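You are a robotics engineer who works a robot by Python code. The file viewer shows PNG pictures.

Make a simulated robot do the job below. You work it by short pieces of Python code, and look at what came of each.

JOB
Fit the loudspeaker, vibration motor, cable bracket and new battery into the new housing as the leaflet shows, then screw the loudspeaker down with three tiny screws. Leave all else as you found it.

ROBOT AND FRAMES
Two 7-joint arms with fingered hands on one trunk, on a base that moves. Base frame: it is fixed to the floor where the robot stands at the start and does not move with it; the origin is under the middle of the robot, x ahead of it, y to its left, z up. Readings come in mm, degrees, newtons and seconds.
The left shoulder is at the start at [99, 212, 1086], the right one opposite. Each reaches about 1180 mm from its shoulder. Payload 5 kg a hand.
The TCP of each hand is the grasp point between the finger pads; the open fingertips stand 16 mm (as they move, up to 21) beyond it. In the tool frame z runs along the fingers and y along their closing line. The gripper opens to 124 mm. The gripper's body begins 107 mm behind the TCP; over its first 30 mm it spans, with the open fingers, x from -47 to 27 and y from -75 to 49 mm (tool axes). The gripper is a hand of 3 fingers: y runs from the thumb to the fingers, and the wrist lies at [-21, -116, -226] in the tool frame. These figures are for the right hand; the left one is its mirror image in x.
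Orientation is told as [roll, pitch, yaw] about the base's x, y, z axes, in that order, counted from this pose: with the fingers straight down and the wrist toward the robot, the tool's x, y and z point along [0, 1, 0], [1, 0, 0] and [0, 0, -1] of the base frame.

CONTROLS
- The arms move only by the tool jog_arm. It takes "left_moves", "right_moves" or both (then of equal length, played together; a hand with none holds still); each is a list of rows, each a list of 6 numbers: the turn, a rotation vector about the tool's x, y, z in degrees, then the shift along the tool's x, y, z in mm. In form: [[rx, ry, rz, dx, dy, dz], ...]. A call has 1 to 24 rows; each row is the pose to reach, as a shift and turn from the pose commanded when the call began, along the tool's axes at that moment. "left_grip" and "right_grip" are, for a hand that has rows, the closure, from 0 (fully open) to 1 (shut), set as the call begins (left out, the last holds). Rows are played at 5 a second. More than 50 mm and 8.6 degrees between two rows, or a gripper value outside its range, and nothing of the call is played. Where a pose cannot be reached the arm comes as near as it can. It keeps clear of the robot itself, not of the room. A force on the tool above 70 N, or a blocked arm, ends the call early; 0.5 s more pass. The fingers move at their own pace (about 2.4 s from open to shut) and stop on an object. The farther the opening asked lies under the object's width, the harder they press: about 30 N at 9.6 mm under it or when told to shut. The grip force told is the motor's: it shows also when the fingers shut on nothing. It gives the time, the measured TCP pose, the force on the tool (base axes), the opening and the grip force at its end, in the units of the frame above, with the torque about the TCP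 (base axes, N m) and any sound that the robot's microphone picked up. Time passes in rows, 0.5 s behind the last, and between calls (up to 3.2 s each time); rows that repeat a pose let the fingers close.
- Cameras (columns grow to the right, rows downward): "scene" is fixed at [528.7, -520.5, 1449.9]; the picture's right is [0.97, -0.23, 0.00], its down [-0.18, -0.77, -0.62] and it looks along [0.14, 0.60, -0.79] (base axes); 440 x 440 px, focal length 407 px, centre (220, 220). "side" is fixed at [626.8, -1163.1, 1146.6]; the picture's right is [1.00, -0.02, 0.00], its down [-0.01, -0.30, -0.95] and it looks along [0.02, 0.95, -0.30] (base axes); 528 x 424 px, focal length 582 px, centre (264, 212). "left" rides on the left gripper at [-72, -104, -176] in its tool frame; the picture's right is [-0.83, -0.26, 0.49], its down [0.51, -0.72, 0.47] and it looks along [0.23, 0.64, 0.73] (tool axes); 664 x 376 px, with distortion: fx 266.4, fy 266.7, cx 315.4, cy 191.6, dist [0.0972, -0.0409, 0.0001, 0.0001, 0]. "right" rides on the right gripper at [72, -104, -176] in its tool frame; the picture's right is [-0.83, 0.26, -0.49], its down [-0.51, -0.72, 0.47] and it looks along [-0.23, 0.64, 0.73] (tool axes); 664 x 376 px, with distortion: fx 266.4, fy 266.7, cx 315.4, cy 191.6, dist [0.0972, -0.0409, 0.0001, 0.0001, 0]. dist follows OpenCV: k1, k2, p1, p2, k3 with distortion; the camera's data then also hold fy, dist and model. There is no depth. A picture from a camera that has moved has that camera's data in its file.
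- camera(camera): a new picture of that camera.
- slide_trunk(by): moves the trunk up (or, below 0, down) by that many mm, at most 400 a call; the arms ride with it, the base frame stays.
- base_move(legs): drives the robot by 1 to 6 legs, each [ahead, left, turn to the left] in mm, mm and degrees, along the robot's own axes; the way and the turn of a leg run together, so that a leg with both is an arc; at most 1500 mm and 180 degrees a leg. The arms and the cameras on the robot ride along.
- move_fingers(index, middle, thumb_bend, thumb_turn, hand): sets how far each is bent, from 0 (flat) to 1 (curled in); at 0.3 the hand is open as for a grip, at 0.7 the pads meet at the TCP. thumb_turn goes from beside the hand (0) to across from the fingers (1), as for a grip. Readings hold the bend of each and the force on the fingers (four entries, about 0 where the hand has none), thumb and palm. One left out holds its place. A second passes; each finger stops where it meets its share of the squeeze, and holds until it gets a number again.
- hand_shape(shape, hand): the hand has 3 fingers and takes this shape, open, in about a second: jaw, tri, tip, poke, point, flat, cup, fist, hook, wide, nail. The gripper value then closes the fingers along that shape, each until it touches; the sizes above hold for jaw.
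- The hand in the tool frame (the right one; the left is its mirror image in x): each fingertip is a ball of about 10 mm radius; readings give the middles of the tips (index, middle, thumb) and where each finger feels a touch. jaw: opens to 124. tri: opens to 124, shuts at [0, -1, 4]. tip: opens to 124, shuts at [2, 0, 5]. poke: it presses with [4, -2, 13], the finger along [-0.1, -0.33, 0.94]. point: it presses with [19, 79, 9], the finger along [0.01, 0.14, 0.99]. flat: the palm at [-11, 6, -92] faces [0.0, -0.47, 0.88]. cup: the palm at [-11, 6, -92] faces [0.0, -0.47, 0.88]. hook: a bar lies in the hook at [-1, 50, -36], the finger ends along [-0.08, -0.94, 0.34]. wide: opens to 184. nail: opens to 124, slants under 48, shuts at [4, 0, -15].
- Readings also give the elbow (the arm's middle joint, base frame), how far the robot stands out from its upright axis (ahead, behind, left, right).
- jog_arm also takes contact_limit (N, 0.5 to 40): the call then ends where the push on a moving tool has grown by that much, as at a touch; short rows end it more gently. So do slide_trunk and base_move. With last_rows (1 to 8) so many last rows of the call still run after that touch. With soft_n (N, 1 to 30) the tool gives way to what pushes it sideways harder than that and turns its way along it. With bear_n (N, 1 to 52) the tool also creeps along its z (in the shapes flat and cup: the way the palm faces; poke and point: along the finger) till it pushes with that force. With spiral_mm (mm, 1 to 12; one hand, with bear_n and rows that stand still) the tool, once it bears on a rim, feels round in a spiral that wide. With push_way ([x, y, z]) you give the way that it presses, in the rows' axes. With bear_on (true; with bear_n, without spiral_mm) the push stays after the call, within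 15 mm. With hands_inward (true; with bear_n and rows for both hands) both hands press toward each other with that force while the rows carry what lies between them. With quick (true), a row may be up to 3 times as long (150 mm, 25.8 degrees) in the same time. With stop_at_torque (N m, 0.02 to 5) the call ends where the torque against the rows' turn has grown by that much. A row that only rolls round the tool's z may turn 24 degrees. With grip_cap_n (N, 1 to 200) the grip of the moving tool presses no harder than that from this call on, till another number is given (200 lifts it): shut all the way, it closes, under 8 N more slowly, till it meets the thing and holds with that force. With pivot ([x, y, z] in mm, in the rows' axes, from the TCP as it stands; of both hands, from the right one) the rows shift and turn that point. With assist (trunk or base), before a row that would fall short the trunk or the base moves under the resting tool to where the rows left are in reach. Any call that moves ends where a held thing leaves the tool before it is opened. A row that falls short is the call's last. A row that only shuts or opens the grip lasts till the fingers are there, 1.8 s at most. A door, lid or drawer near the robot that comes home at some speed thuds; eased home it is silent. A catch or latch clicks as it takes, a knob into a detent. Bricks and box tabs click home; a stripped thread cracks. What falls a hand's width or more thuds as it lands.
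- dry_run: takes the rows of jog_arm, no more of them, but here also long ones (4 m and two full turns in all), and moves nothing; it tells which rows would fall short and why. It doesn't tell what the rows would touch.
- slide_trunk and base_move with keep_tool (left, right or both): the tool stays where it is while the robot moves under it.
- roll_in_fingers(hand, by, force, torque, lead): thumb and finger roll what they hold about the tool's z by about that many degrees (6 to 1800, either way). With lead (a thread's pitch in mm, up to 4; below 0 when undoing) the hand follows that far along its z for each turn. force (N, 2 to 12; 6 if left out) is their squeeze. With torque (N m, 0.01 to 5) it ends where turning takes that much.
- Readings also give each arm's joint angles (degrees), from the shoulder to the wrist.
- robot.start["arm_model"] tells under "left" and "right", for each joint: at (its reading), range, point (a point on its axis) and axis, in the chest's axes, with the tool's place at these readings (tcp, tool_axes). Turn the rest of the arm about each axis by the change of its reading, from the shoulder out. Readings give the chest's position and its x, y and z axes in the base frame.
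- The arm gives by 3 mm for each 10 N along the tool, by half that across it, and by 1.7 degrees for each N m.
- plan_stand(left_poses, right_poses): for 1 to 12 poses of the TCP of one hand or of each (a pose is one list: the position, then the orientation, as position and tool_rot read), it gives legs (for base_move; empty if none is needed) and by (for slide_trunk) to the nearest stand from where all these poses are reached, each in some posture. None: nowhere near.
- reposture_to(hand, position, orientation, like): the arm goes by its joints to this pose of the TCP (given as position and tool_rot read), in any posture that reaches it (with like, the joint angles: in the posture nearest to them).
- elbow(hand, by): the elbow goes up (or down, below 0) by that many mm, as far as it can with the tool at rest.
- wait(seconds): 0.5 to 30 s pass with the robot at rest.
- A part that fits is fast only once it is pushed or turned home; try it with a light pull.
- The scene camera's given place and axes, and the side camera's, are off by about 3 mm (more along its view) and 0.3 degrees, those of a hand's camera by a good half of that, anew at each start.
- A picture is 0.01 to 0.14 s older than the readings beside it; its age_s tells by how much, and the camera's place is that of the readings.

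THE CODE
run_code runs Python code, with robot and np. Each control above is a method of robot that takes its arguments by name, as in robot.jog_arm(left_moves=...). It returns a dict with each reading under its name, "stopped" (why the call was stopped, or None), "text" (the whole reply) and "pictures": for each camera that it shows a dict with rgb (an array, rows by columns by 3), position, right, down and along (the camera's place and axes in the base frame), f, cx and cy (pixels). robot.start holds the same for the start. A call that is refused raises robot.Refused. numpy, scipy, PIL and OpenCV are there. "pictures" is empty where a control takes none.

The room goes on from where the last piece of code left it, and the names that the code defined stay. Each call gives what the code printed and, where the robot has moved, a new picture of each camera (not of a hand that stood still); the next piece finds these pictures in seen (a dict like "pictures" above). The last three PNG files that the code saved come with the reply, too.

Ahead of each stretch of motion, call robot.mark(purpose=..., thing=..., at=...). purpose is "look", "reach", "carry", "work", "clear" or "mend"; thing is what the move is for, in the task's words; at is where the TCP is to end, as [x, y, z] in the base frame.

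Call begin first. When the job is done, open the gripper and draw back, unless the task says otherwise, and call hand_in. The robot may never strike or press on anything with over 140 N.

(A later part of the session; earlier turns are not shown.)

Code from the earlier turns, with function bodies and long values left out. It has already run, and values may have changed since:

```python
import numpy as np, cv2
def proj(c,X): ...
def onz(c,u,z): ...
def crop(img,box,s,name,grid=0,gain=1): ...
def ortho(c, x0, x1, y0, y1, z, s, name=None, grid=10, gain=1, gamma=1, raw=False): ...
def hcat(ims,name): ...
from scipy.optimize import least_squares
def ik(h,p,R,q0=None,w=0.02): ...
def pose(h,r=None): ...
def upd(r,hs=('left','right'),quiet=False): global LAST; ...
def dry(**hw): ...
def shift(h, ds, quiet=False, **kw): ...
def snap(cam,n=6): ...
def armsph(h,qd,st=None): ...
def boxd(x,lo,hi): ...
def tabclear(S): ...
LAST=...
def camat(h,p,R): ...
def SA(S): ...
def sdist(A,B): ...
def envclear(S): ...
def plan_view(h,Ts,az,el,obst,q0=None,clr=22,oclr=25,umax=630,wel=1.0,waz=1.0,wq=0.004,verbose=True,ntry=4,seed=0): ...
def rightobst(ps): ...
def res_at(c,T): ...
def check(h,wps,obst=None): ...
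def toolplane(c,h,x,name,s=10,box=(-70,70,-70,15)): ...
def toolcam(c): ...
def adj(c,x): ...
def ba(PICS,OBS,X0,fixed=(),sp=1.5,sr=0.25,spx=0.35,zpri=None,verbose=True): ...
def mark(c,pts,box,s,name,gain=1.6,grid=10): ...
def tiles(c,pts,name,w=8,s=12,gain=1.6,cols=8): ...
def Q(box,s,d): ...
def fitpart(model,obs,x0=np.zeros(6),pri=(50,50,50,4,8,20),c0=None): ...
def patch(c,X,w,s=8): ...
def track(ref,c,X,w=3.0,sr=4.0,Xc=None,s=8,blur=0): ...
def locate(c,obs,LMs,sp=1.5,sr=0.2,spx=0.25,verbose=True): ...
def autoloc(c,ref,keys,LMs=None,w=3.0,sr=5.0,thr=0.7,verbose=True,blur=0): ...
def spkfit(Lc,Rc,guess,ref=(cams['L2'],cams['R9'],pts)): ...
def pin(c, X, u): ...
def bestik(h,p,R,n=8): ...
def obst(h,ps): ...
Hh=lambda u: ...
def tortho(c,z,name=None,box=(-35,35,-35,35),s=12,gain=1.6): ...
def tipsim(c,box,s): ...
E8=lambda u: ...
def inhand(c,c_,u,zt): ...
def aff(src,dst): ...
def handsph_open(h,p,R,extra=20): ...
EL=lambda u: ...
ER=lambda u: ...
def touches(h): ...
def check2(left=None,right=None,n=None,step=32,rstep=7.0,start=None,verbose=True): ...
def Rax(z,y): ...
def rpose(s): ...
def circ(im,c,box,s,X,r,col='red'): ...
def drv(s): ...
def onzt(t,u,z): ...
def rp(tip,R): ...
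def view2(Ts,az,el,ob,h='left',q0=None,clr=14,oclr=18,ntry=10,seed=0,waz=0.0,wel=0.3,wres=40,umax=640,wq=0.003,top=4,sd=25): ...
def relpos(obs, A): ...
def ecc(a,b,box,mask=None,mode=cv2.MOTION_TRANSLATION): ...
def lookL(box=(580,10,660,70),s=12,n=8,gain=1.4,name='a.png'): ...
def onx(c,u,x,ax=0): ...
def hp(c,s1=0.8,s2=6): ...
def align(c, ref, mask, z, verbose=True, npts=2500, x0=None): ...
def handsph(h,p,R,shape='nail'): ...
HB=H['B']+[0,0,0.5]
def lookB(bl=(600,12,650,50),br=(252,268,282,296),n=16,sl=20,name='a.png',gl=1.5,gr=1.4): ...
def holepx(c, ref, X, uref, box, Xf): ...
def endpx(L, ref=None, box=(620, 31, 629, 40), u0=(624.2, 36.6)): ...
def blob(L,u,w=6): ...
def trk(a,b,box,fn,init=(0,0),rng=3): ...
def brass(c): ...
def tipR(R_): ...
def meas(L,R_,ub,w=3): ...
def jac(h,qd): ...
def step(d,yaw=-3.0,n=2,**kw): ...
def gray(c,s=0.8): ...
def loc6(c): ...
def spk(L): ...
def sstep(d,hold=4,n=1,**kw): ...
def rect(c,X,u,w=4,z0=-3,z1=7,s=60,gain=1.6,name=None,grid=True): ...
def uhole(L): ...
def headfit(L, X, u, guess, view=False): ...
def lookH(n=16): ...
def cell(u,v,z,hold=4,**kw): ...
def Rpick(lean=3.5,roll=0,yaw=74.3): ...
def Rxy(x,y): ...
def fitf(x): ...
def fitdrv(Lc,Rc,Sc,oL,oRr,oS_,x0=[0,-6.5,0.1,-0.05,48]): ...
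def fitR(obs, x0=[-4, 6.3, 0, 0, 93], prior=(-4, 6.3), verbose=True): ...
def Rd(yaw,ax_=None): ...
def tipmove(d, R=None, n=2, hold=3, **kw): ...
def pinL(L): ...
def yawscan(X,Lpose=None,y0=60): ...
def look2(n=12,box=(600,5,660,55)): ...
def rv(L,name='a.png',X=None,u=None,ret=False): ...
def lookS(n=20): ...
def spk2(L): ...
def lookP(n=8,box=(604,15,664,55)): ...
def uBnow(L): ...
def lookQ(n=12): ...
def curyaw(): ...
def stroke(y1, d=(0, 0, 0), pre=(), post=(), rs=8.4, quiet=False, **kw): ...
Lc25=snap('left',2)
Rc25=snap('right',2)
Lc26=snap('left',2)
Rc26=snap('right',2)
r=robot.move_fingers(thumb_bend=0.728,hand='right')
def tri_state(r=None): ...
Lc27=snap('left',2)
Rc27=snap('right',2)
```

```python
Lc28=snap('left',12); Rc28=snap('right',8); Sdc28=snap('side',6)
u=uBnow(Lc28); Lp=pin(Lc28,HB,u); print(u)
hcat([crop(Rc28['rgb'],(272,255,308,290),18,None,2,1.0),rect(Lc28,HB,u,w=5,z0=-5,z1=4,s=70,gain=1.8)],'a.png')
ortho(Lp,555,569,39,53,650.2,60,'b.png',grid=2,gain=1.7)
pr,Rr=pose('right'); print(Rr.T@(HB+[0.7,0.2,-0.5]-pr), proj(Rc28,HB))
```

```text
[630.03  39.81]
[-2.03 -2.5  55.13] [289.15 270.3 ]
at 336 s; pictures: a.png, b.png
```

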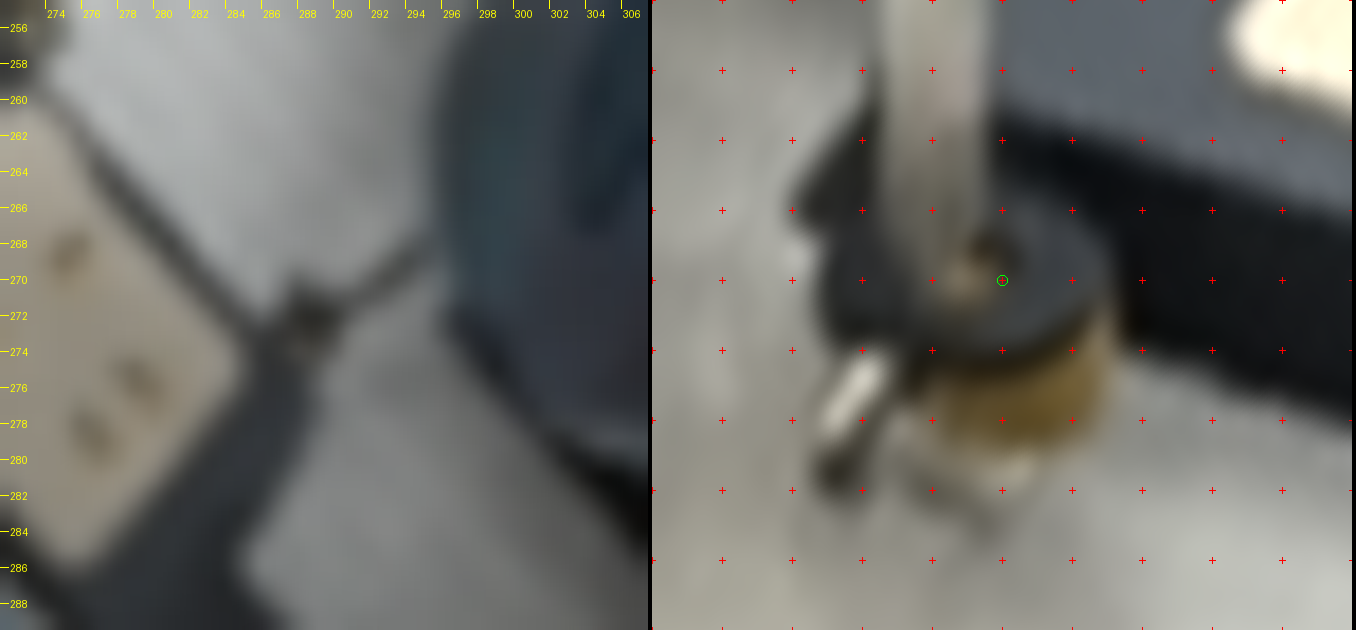

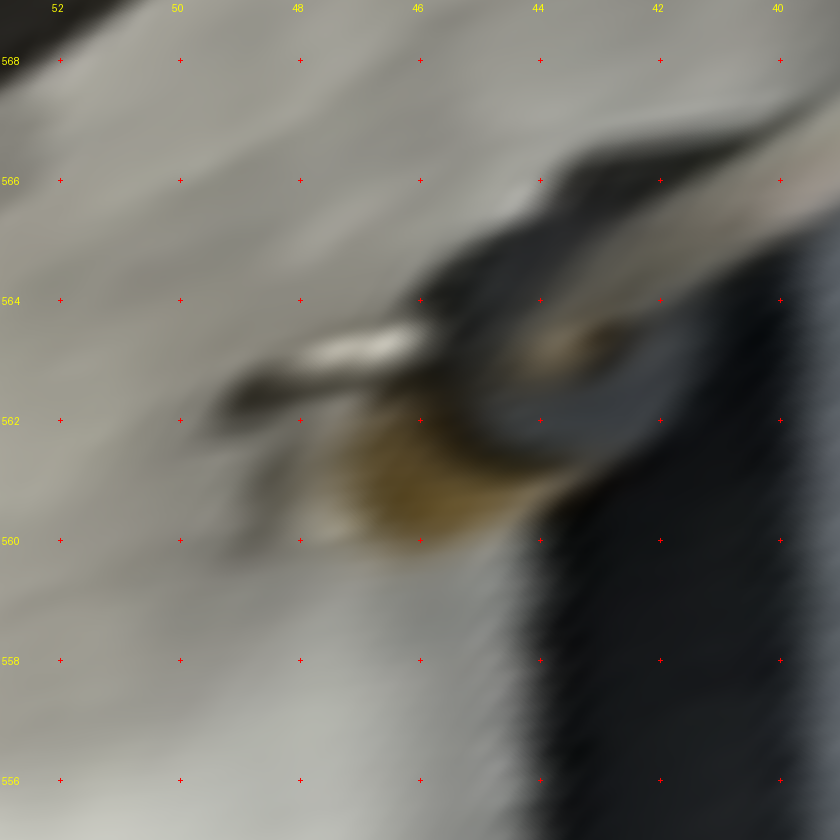

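```python
robot.mark(purpose='mend',thing='loudspeaker (centre lug B with the bit)',at=[562,36,706])
TIPa=np.array([-2.2,-4.0,55.1]); AX=np.array([-0.1,-0.1,0.99]); AX/=np.linalg.norm(AX); TIP=np.array([-9.1,-4.0,54.9])
pr,Rr=pose('right'); dd=Rr@(TIPa-TIP)+np.array([-2.7,0,0]); print(dd)
r=tipmove(dd,Rd(110),n=3,hold=3); tri_state()
def lookQ(n=6,w=5,z0=-4,z1=5):
    L=snap('left',n); u=uBnow(L); R_=snap('right',2)
    hcat([rect(L,HB,u,w=w,z0=z0,z1=z1,s=70,gain=1.8),crop(R_['rgb'],(276,255,312,290),18,None,2,1.1)],'a.png'); print('head',headfit(L,HB,u,None),'u',u.round(2)); return L,R_
Lc29,Rc29=lookQ(3)
```

```text
[-9.15 -2.37 -0.62]
t 337.5 stopped: None
  right [557.0, 43.6, 707.2] [5.5, -5.6, 109.8] F [-0.5, -1.4, 1.0] T [0.03, -0.06, -0.04] w 8.7 g 3.1 ff [1.4, 2.1, 0.0, 0.0, 3.3, 0.0]
     tips [[2.1, 11.9, 5.2], [-16.3, 6.5, 1.2], [0.6, -10.8, 2.7]] q [71.1, 29.6, -58.3, 101.1, 86.6, -76.9, -53.6]
   > left_mean force: [-0.3, 0.09, -0.07]
   > right_mean force: [0.23, 0.14, -0.17]
   > right_touch: [[-0.8, 4.7, 3.3], [-8.8, 2.6, 2.7], [-2.8, -2.7, 3.5]]
   > right joints allow a turn about the tool's z of: [130.0, -140.0]
centre [-4.3  1.5] gaps im,mt,ti [ 99. 135. 126.] ff [1.4 2.1 3.3] normal [-0.18 -0.1   0.98]
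head (array([0.29, 4.31]), 0.68) u [630.46  39.53]
at 338 s; pictures: scene, right, side, a.png
```

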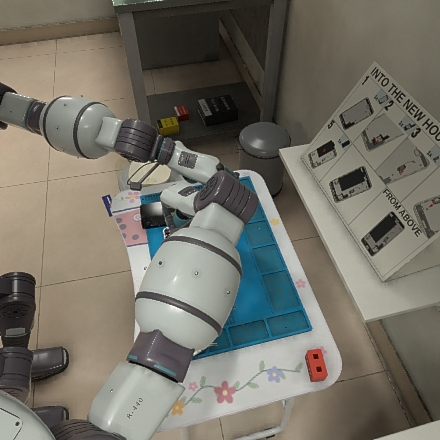

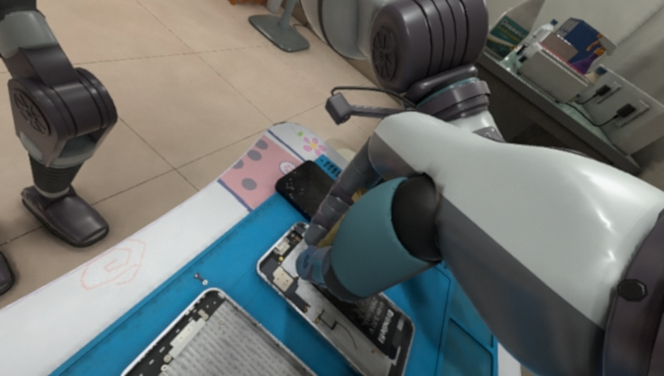

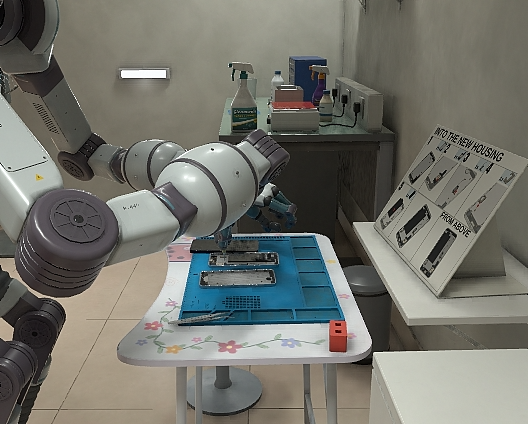

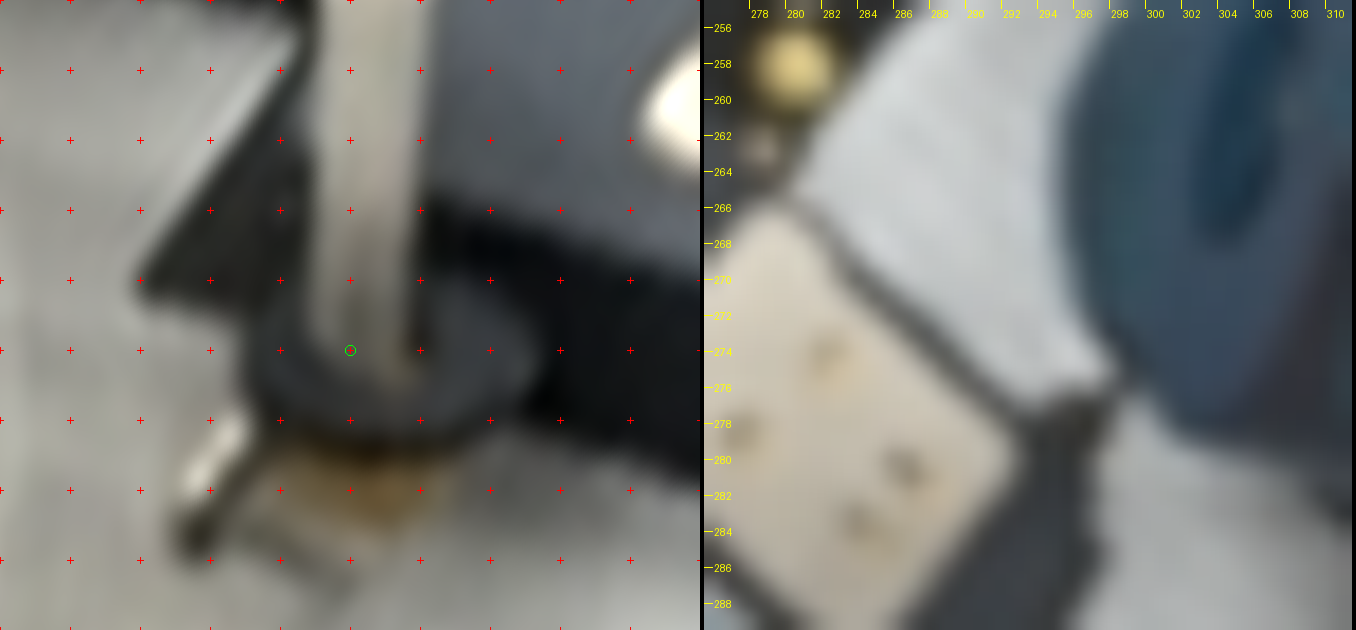

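```python
r=shift('right',[[4,0.7,0],[8,1.4,-0.3],[8,1.4,-0.3]]); tri_state()
Lc30,Rc30=lookQ(3)
```

```text
t 338.5 stopped: None
  right [565.0, 45.2, 706.8] [5.6, -5.6, 109.8] F [-1.2, -0.6, -0.1] T [-0.06, 0.02, 0.0] w 8.6 g 3.2 ff [1.5, 2.2, 0.0, 0.0, 3.1, 0.0]
     tips [[2.1, 11.9, 5.2], [-16.3, 6.5, 1.2], [0.6, -10.8, 2.7]] q [71.6, 29.0, -58.2, 99.7, 86.9, -77.3, -54.3]
   > right_touch: [[-0.6, 5.1, 3.8], [-8.1, 2.4, 2.8], [-3.6, -3.5, 4.2]]
   > right joints allow a turn about the tool's z of: [130.0, -140.0]
centre [-3.8  1.3] gaps im,mt,ti [ 96. 133. 131.] ff [1.5 2.2 3.1] normal [-0.18 -0.1   0.98]
head (array([-0.9 ,  3.09]), 0.48) u [630.33  39.38]
at 339 s; pictures: scene, right, side, a.png
```

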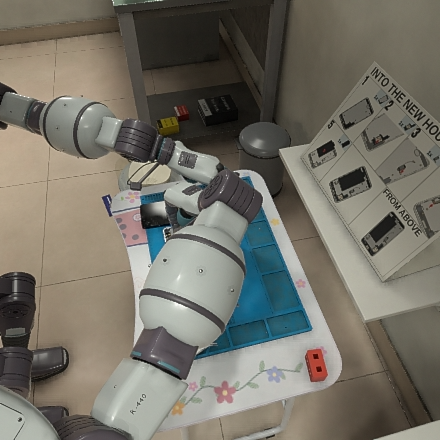

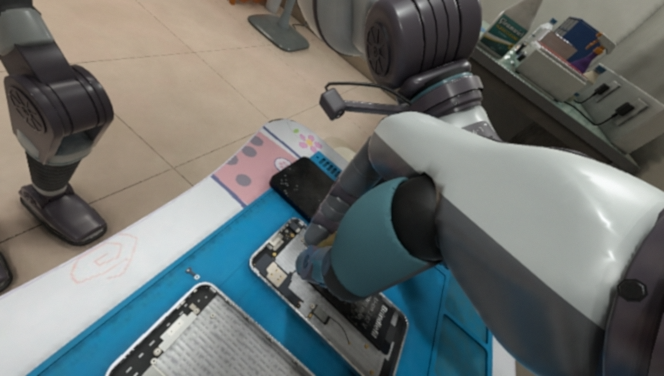

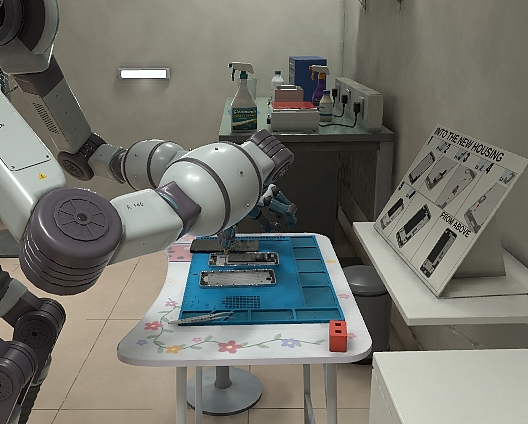

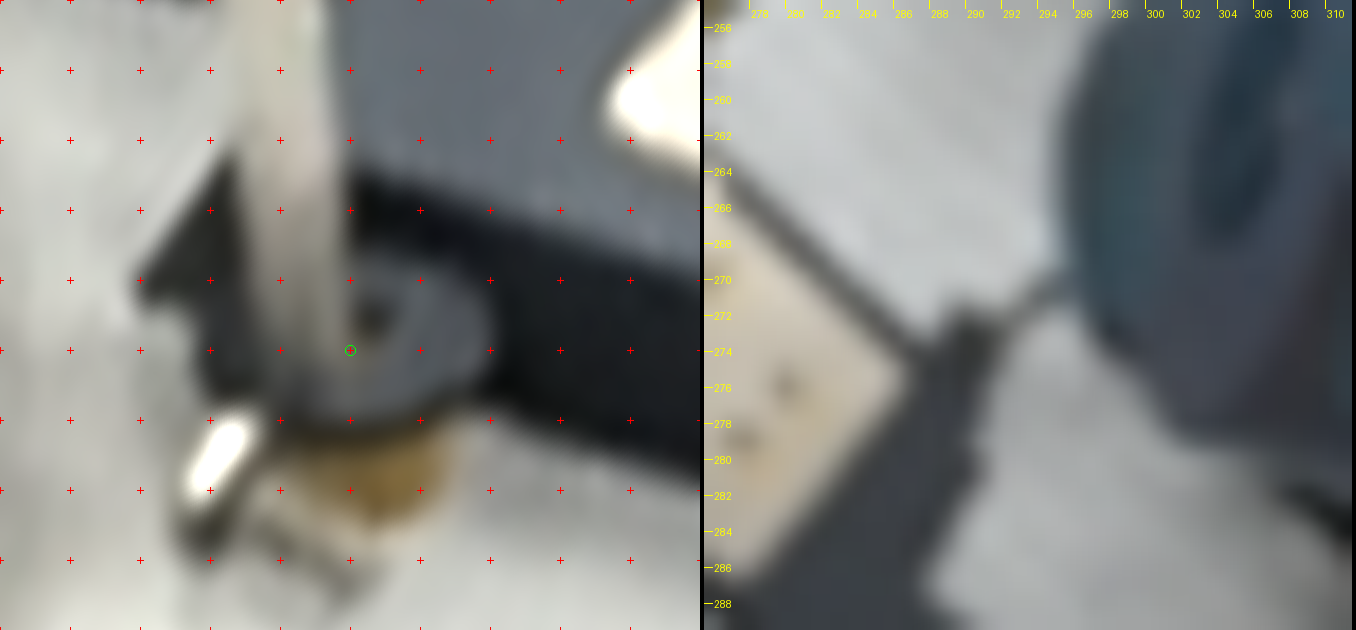

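```python
r=shift('right',[[-4.5,-0.8,0],[-8.3,-1.4,0],[-8.3,-1.4,0],[-8.3,-1.4,6]]+[[-8.3,-1.4,6]]*3); tri_state()
Lc31,Rc31=lookQ(10,w=6,z0=-4,z1=7); Sdc31=snap('side',6); Rc31=snap('right',8)
hcat([crop(Sdc31['rgb'],(195,195,255,270),8,None,5,1.4),crop(Lc31['rgb'],(564,0,664,60),8,None,10,1.6)],'b.png')
```

```text
t 340.0 stopped: None
  right [555.9, 42.0, 712.4] [5.5, -5.6, 109.8] F [0.3, -0.4, 0.0] T [-0.01, 0.02, -0.01] w 8.6 g 3.5 ff [1.4, 2.2, 0.1, 0.0, 3.0, 0.0]
     tips [[2.1, 11.9, 5.2], [-16.3, 6.5, 1.2], [0.6, -10.8, 2.7]] q [71.3, 29.6, -58.0, 101.6, 86.7, -77.3, -53.1]
   > left_mean force: [0.37, -0.16, -0.13]
   > right_mean force: [-0.09, -0.2, -0.35]
   > right_touch: [[-0.8, 4.0, 4.5], [-8.5, 2.9, 3.1], [-3.2, -2.8, 4.3]]
   > right joints allow a turn about the tool's z of: [130.0, -140.0]
centre [-4.4  1.3] gaps im,mt,ti [ 98. 136. 126.] ff [1.4 2.2 3. ] normal [-0.18 -0.1   0.98]
head (array([2.41, 4.56]), 0.68) u [630.1   39.55]
at 340 s; pictures: scene, right, side, a.png, b.png
```

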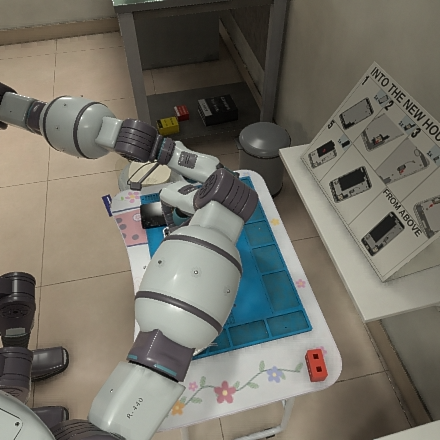

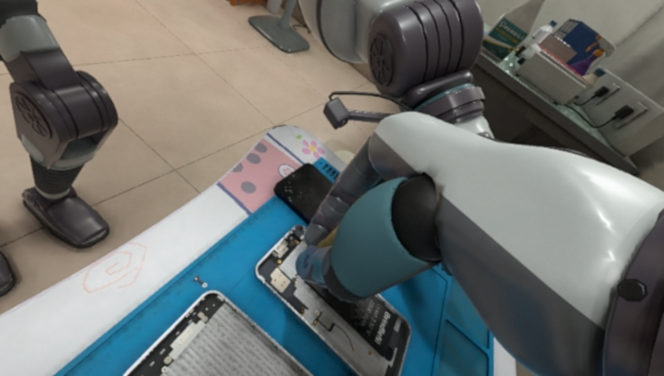

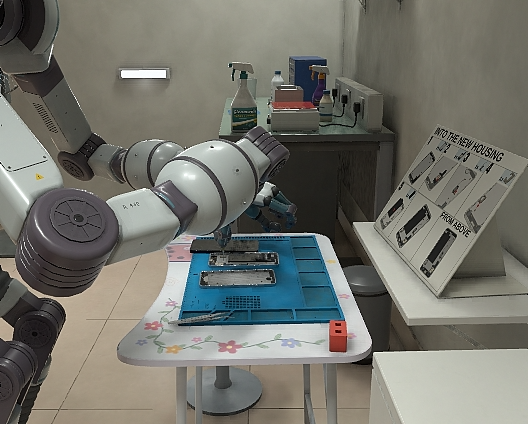

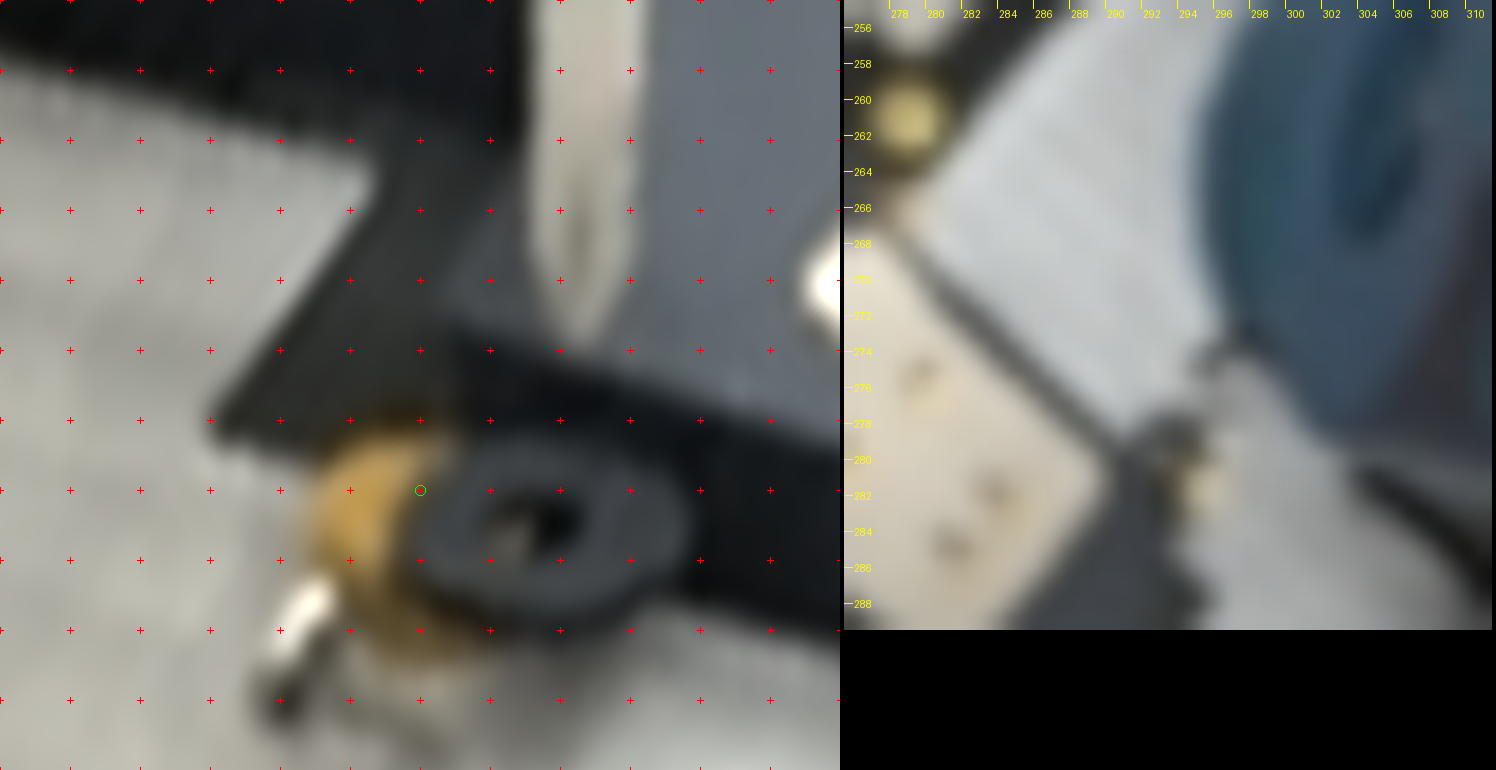

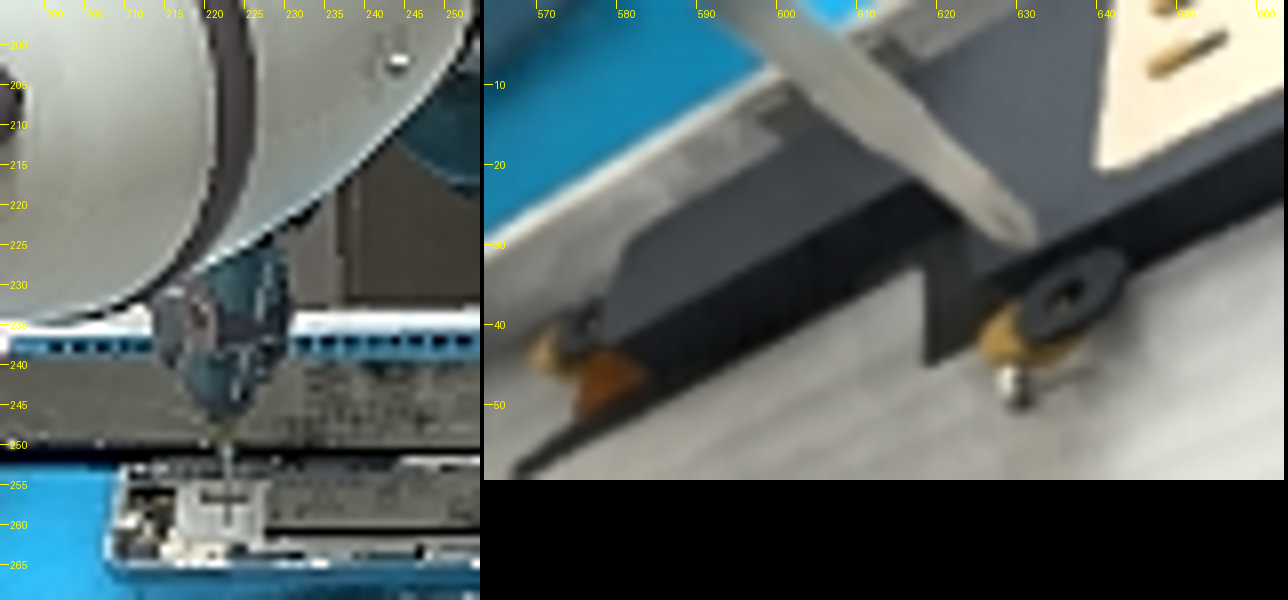

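```python
u=uBnow(Lc31); Lp=pin(Lc31,HB,u); HL=onz(Lp,(636.3,36.0),651.8); print('lug',HL-HB)
d,e=relpos([(Lc31,(636.3,36.0),(632.2,29.8)),(Rc31,(293.3,279.4),(294.2,275.6))],HL); print(d,e); tipw=HL+d
for z in (654,655,656,657): print(z,onz(Lp,(632.2,29.8),z).round(2))
pr,Rr=pose('right'); print('tip',tipw,'tool',Rr.T@(tipw-pr),'pinch-tip',pr+Rr@np.array([-4.2,1.3,3.5])-tipw)
print('screw head',onz(Lp,(629.3,47.5),650.6))
```

```text
lug [-1.82 -0.31 -0.  ]
[-1.56  1.16  4.23] [array([ 0.95, -0.45]), array([0.26, 0.1 ])]
654 [559.98  43.66 654.  ]
655 [559.27  44.94 655.  ]
656 [558.56  46.22 656.  ]
657 [557.85  47.5  657.  ]
tip [558.24  46.27 656.03] tool [-9.04 -2.3  55.8 ] pinch-tip [ 0.71 -1.39 52.63]
screw head [562.22  47.86 650.6 ]
at 340 s; pictures: none, as the robot has not moved
```

```python
TIP=np.array([-9.0,-3.0,55.5])
robot.mark(purpose='mend',thing='first tiny screw (fetch it from the housing floor)',at=[562,45,706])
dd=np.array([564.6,47.9,650.7])-tipw
r=shift('right',[[dd[0]*.6,dd[1]*.6,0],[dd[0],dd[1],-1.5],dd]+[dd]*3)
Lc32,Rc32=lookQ(6,w=6,z0=-5,z1=4)
```

```text
t 341.3 stopped: None
  right [562.4, 45.3, 709.2] [5.5, -5.6, 109.8] F [0.1, 0.4, -1.4] T [0.0, 0.01, 0.02] w 8.6 g 2.8 ff [1.4, 2.2, 0.1, 0.0, 3.0, 0.0]
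     tips [[2.1, 11.9, 5.2], [-16.3, 6.5, 1.2], [0.6, -10.8, 2.7]] q [71.4, 29.0, -58.1, 100.2, 86.6, -77.3, -54.0]
   > left_mean force: [-0.34, -0.25, -0.31]
   > right_mean force: [0.09, 0.06, -0.86]
   > right_touch: [[-0.4, 4.5, 3.7], [-7.1, 2.7, 1.9], [-2.9, -1.7, 3.1]]
   > right joints allow a turn about the tool's z of: [130.0, -140.0]
head (array([2.28, 4.02]), 0.31) u [630.32  39.69]
at 341 s; pictures: scene, right, side, a.png
```

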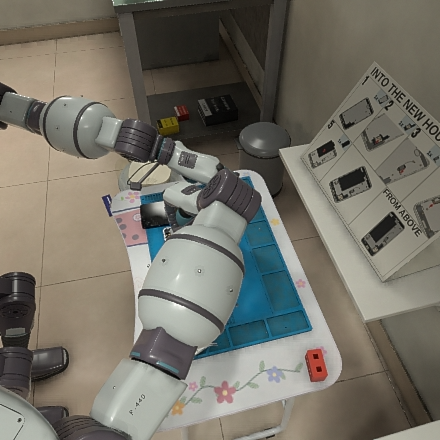

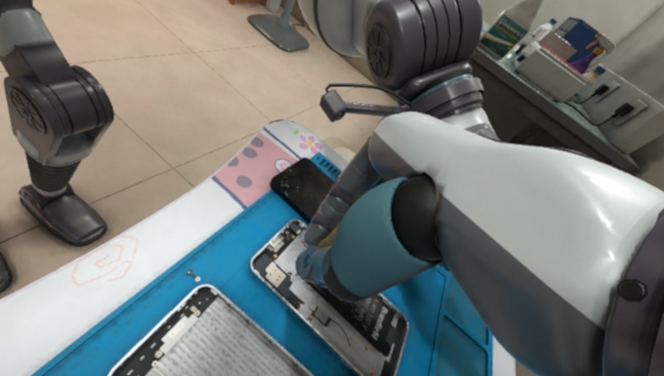

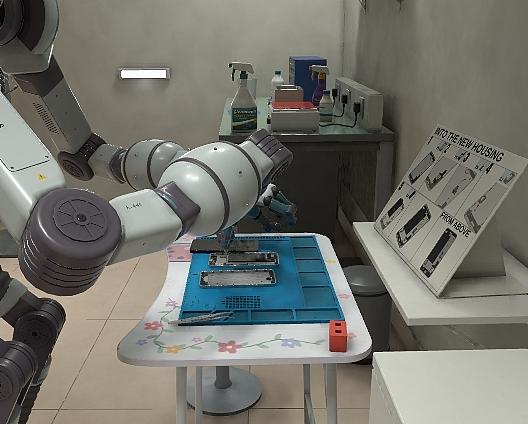

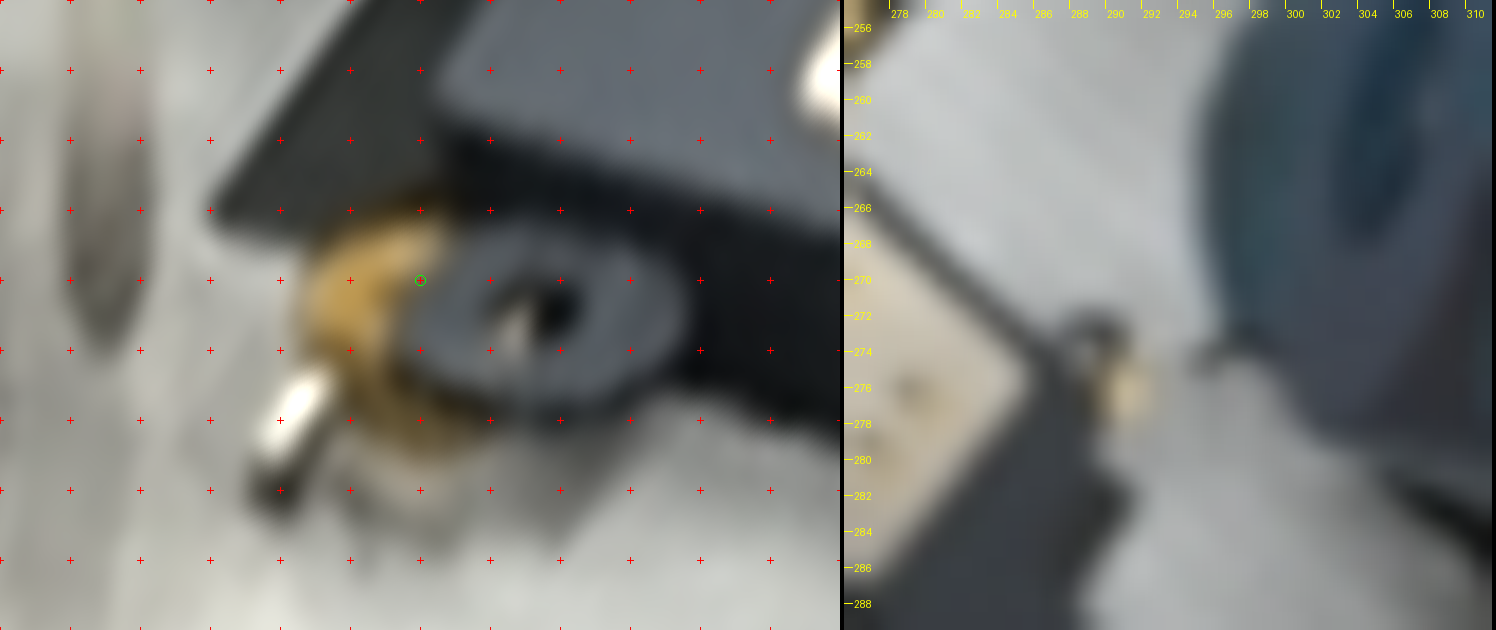

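```python
def unrect(L,X,u,e1v,pv):
    c=pin(L,X,u); v=X-c['position']; v/=np.linalg.norm(v); e1=np.cross(v,[0,0,1.]); e1/=np.linalg.norm(e1); e2=np.cross(e1,v)
    return proj(c,X+e1v*e1+pv*e2)
u=uBnow(Lc32); ut=unrect(Lc32,HB,u,-4.5,-1.15); uh=unrect(Lc32,HB,u,1.7,-0.45)
d,e=relpos([(Lc32,uh,ut),(Rc32,(289.3,273.8),(294.4,275.4))],HL); tipw=HL+d; print(tipw,e)
dd=np.array([563.0,47.9,650.6])-tipw; print(dd)
r=shift('right',[dd*[.5,.5,1],dd]+[dd]*3)
Lc33,Rc33=lookQ(3,w=6,z0=-5,z1=4)
```

```text
[564.78  48.2  650.95] [array([ 1.21, -0.58]), array([0.36, 0.1 ])]
[-1.78 -0.3  -0.35]
t 342.4 stopped: None
  right [560.8, 44.1, 706.9] [5.5, -5.6, 109.8] F [0.2, -0.4, 0.3] T [0.0, 0.0, 0.01] w 8.6 g 3.3 ff [1.4, 2.2, 0.1, 0.1, 3.0, 0.1]
     tips [[2.1, 11.9, 5.2], [-16.3, 6.5, 1.2], [0.6, -10.8, 2.7]] q [71.3, 29.2, -58.1, 100.4, 86.6, -77.2, -53.9]
   > left_mean force: [0.4, -0.41, -0.05]
   > right_mean force: [-0.1, -0.15, -0.26]
   > right_touch: [[-1.2, 5.0, 4.1], [-7.7, 3.2, 2.8], [-3.6, -2.7, 3.8]]
   > right joints allow a turn about the tool's z of: [130.0, -140.0]
head (array([-2.5 ,  3.69]), 0.36) u [630.41  39.7 ]
at 345 s; pictures: scene, side, a.png
```

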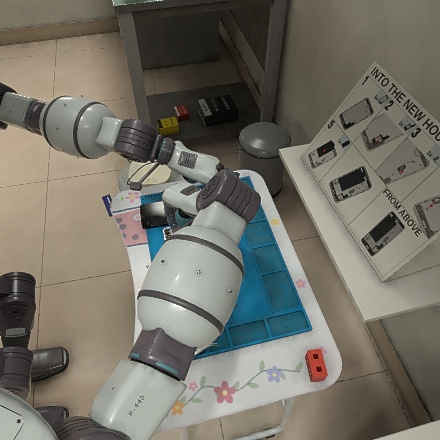

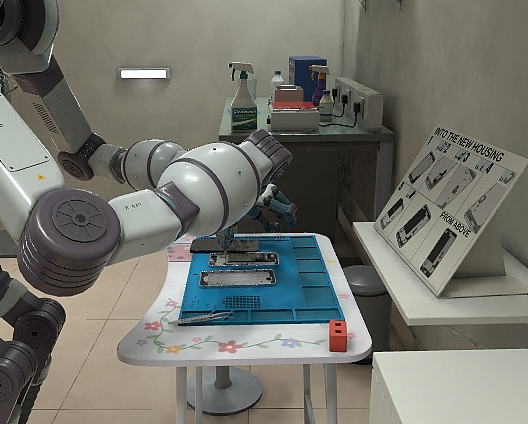

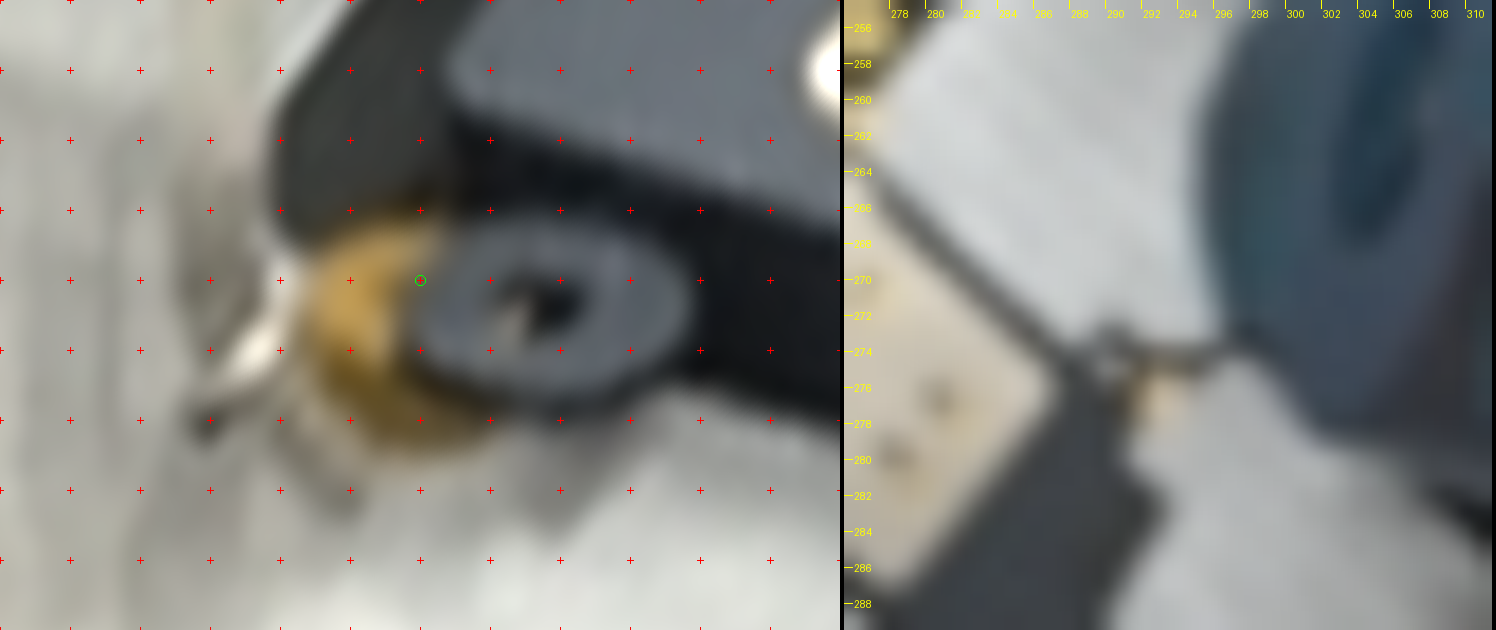

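```python
def yawscan(X,Lpose=None,y0=110,ys=(175,-35)):
    pl,Rl=Lpose or pose('left'); ql,_=ik('left',pl,Rl,np.array(LAST['left_joint angles'])); SL=armsph('left',ql)+handsph('left',pl,Rl)
    for rng in (np.arange(y0,ys[0]+1,13),np.arange(y0,ys[1]-1,-14.5)):
        qv=np.array(LAST['right_joint angles']); out=[]
        for yaw in rng:
            R=Rd(yaw); p=X-R@TIP; qv,e=ik('right',p,R,qv)
            SR=armsph('right',qv)+handsph('right',p,R); D=sdist(SL,SR); out.append((int(yaw),round(e),round(D.min()),int(qv[5])))
        print(out)
yawscan(HB,ys=(190,-50))
def dryyaw(y1,lift=0):
    p,R=pose('right'); y0=curyaw(); tip=p+R@TIP+[0,0,lift]; n=int(np.ceil(abs(y1-y0)/8.4))
    r=dry(right=[(rp(tip,Rd(y)),Rd(y)) for y in np.linspace(y0,y1,n+1)[1:]],n=n)
for y in (175,-35): dryyaw(y)
```

```text
[(110, 0, 36, -77), (123, 0, 40, -84), (136, 0, 43, -92), (149, 0, 46, -99), (162, 0, 40, -105), (175, 0, 34, -111), (188, 0, 27, -113)]
[(110, 0, 36, -77), (95, 0, 34, -70), (81, 0, 31, -64), (66, 0, 31, -63), (52, 0, 33, -65), (37, 0, 35, -70), (23, 0, 41, -76), (8, 0, 50, -83), (-6, 0, 61, -89), (-20, 0, 38, -96), (-35, 0, 16, -103), (-49, 0, 9, -109)]
8 rows: every row is in reach
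right fingertips at the last pose, as now bent (base frame): [[553.0, 42.0, 703.0], [560.0, 61.0, 704.0], [576.0, 42.0, 703.0]]
18 rows: every row is in reach
right fingertips at the last pose, as now bent (base frame): [[575.0, 48.0, 703.0], [560.0, 36.0, 704.0], [555.0, 60.0, 703.0]]
at 350 s; pictures: scene, side
```

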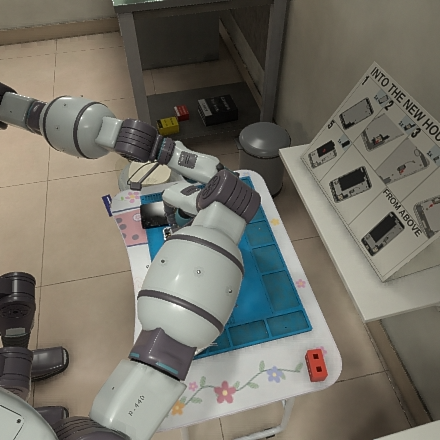

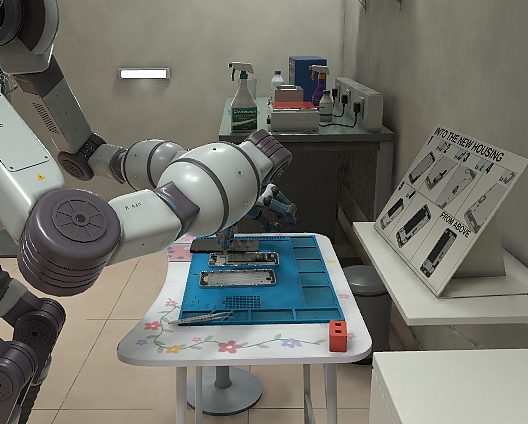

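```python
robot.mark(purpose='mend',thing='loudspeaker (push it back onto its bosses)',at=[552,43,708])
r=stroke(168,d=(-8,-2.3,0),pre=[(0,0,2),(0,0,6.5)],post=[(0,0,-1.5)]*4); tri_state()
Lc34,Rc34=lookQ(10,w=8,z0=-4,z1=6); Rc34=snap('right',8)
hcat([crop(Rc34['rgb'],(276,255,316,295),18,None,2,1.1),crop(Lc34['rgb'],(604,5,664,55),12,None,5,1.6)],'b.png')
```

```text
t 353.5 yaw 167.4 None F [0.6, 0.2, -0.1] [-0.32, 0.08, -0.4] T [0.01, -0.01, 0.04] ff [1.3, 2.2, 0.1, 0.1, 3.0, 0.1] tipz [555.6  46.4 654.8] []
centre [-3.8  1.4] gaps im,mt,ti [ 97. 132. 131.] ff [1.3 2.2 3. ] normal [-0.18 -0.1   0.98]
head (array([2.5 , 4.24]), 0.38) u [630.45  39.95]
at 354 s; pictures: scene, right, side, a.png, b.png
```

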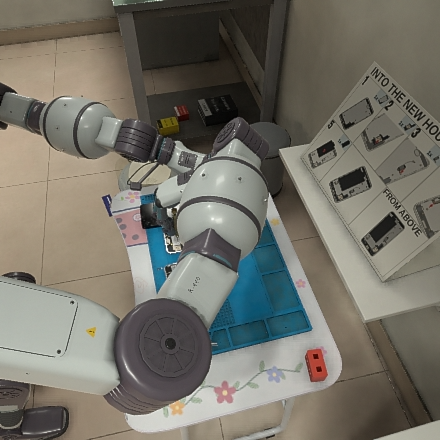

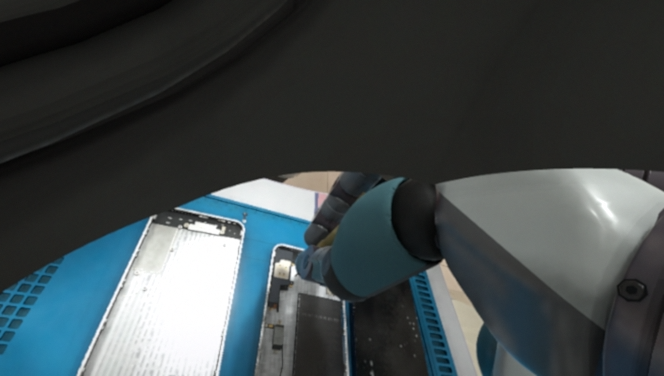

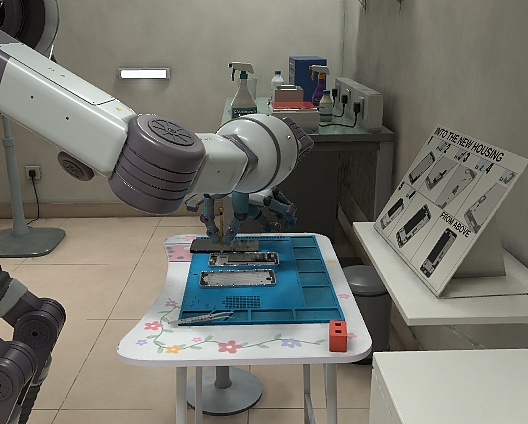

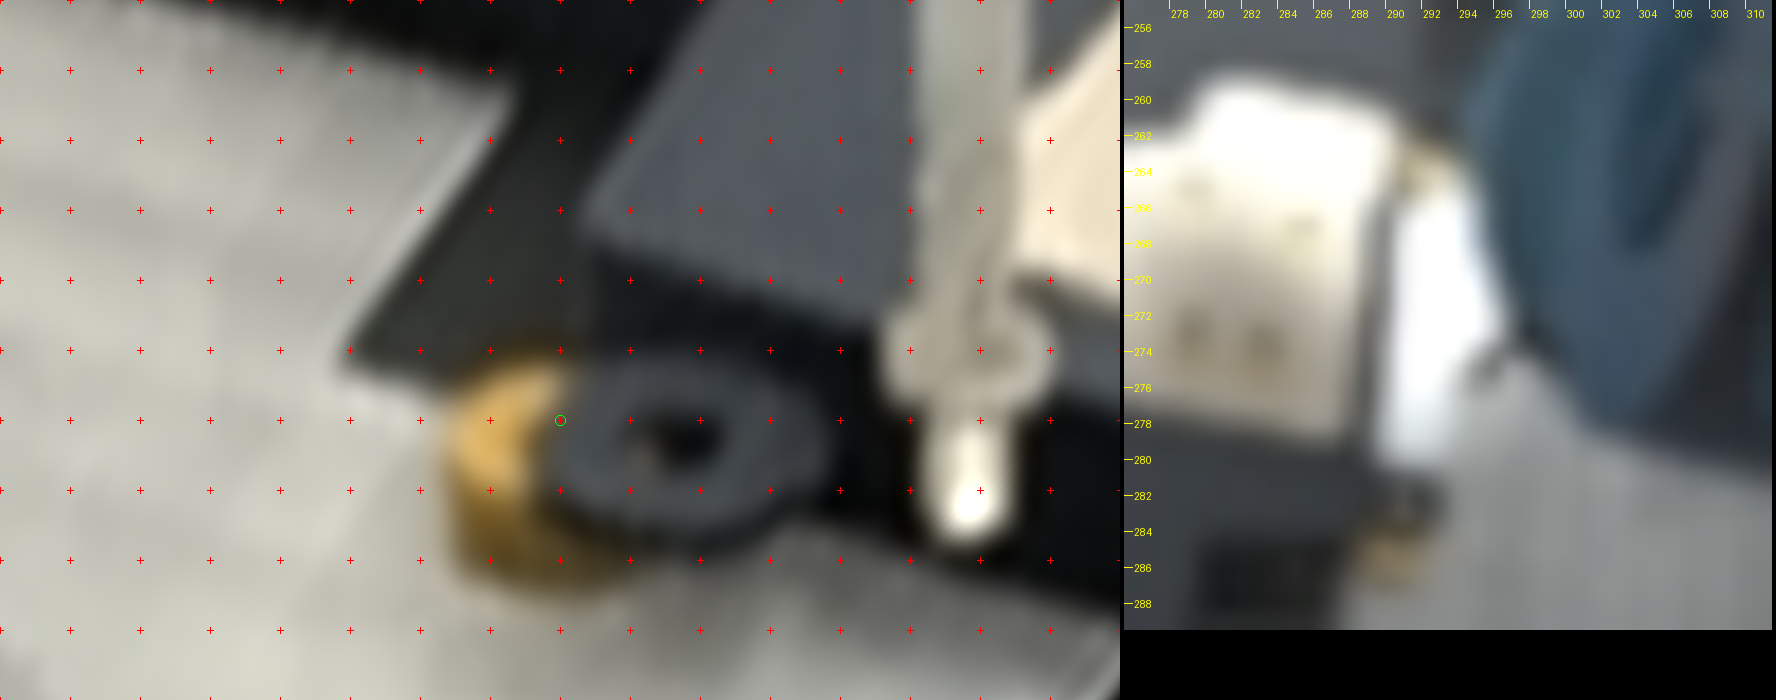

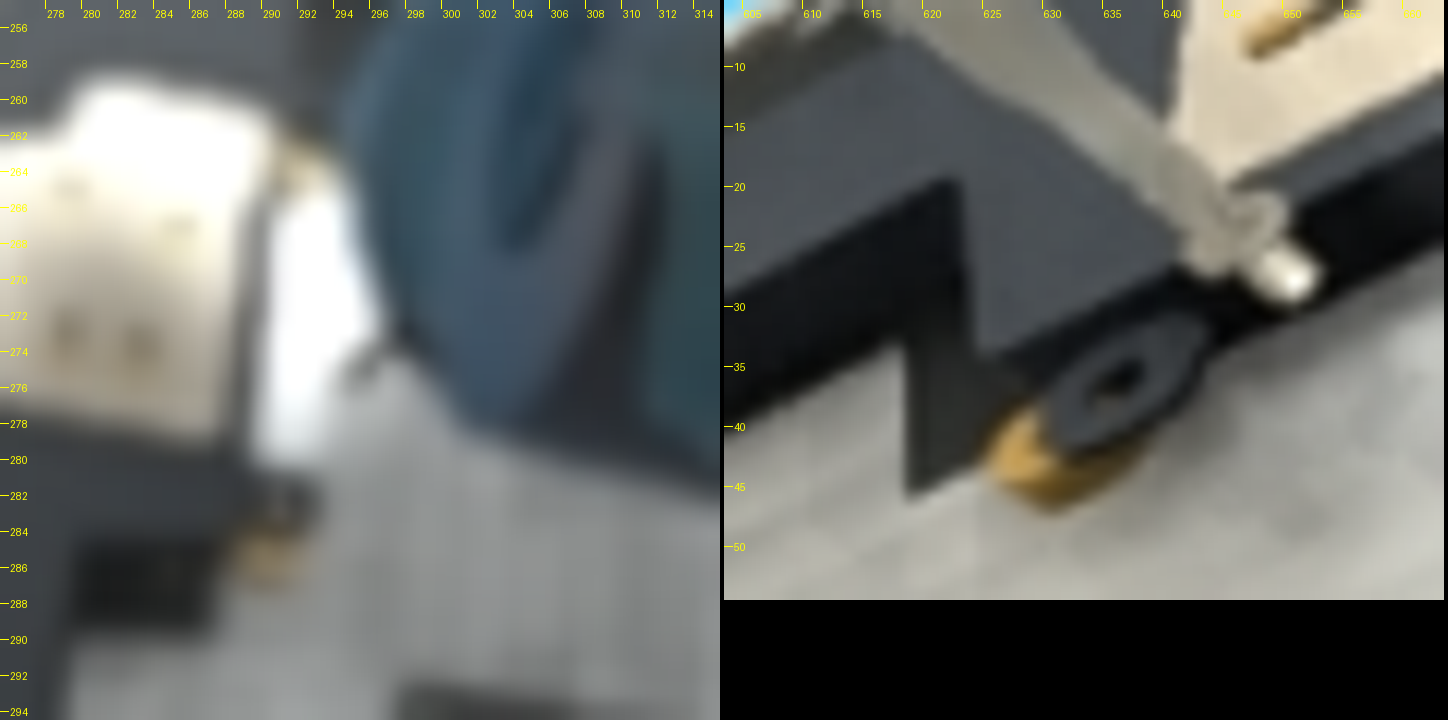

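```python
import inspect
L=snap('left',4); R_=snap('right',2)
Lp=pinL(L); mark(Lp,{'B':HB},(604,5,664,55),16,'a.png',gain=1.7,grid=5); print(spk2(L),proj(Lp,HB).round(2))
crop(R_['rgb'],(265,245,325,300),16,'b.png',5,1.1)
crop(L['rgb'],(364,0,664,200),4,'c.png',20,1.5)
print(pose('right'),curyaw()); tri_state()
print(LAST['t'])
```

```text
(array([-2.15,  0.  ]), array([-0.46, -0.01]), array([ 1.16, -0.1 ])) [630.34  39.93]
(array([557.6,  42.9, 711. ]), array([[-0.21, -0.97, -0.12],
       [-0.97,  0.22, -0.08],
       [ 0.11,  0.1 , -0.99]])) 167.4327867817832
centre [-3.8  1.4] gaps im,mt,ti [ 97. 132. 131.] ff [1.3 2.2 3. ] normal [-0.18 -0.1   0.98]
353.5
at 354 s; pictures: a.png, b.png, c.png
```

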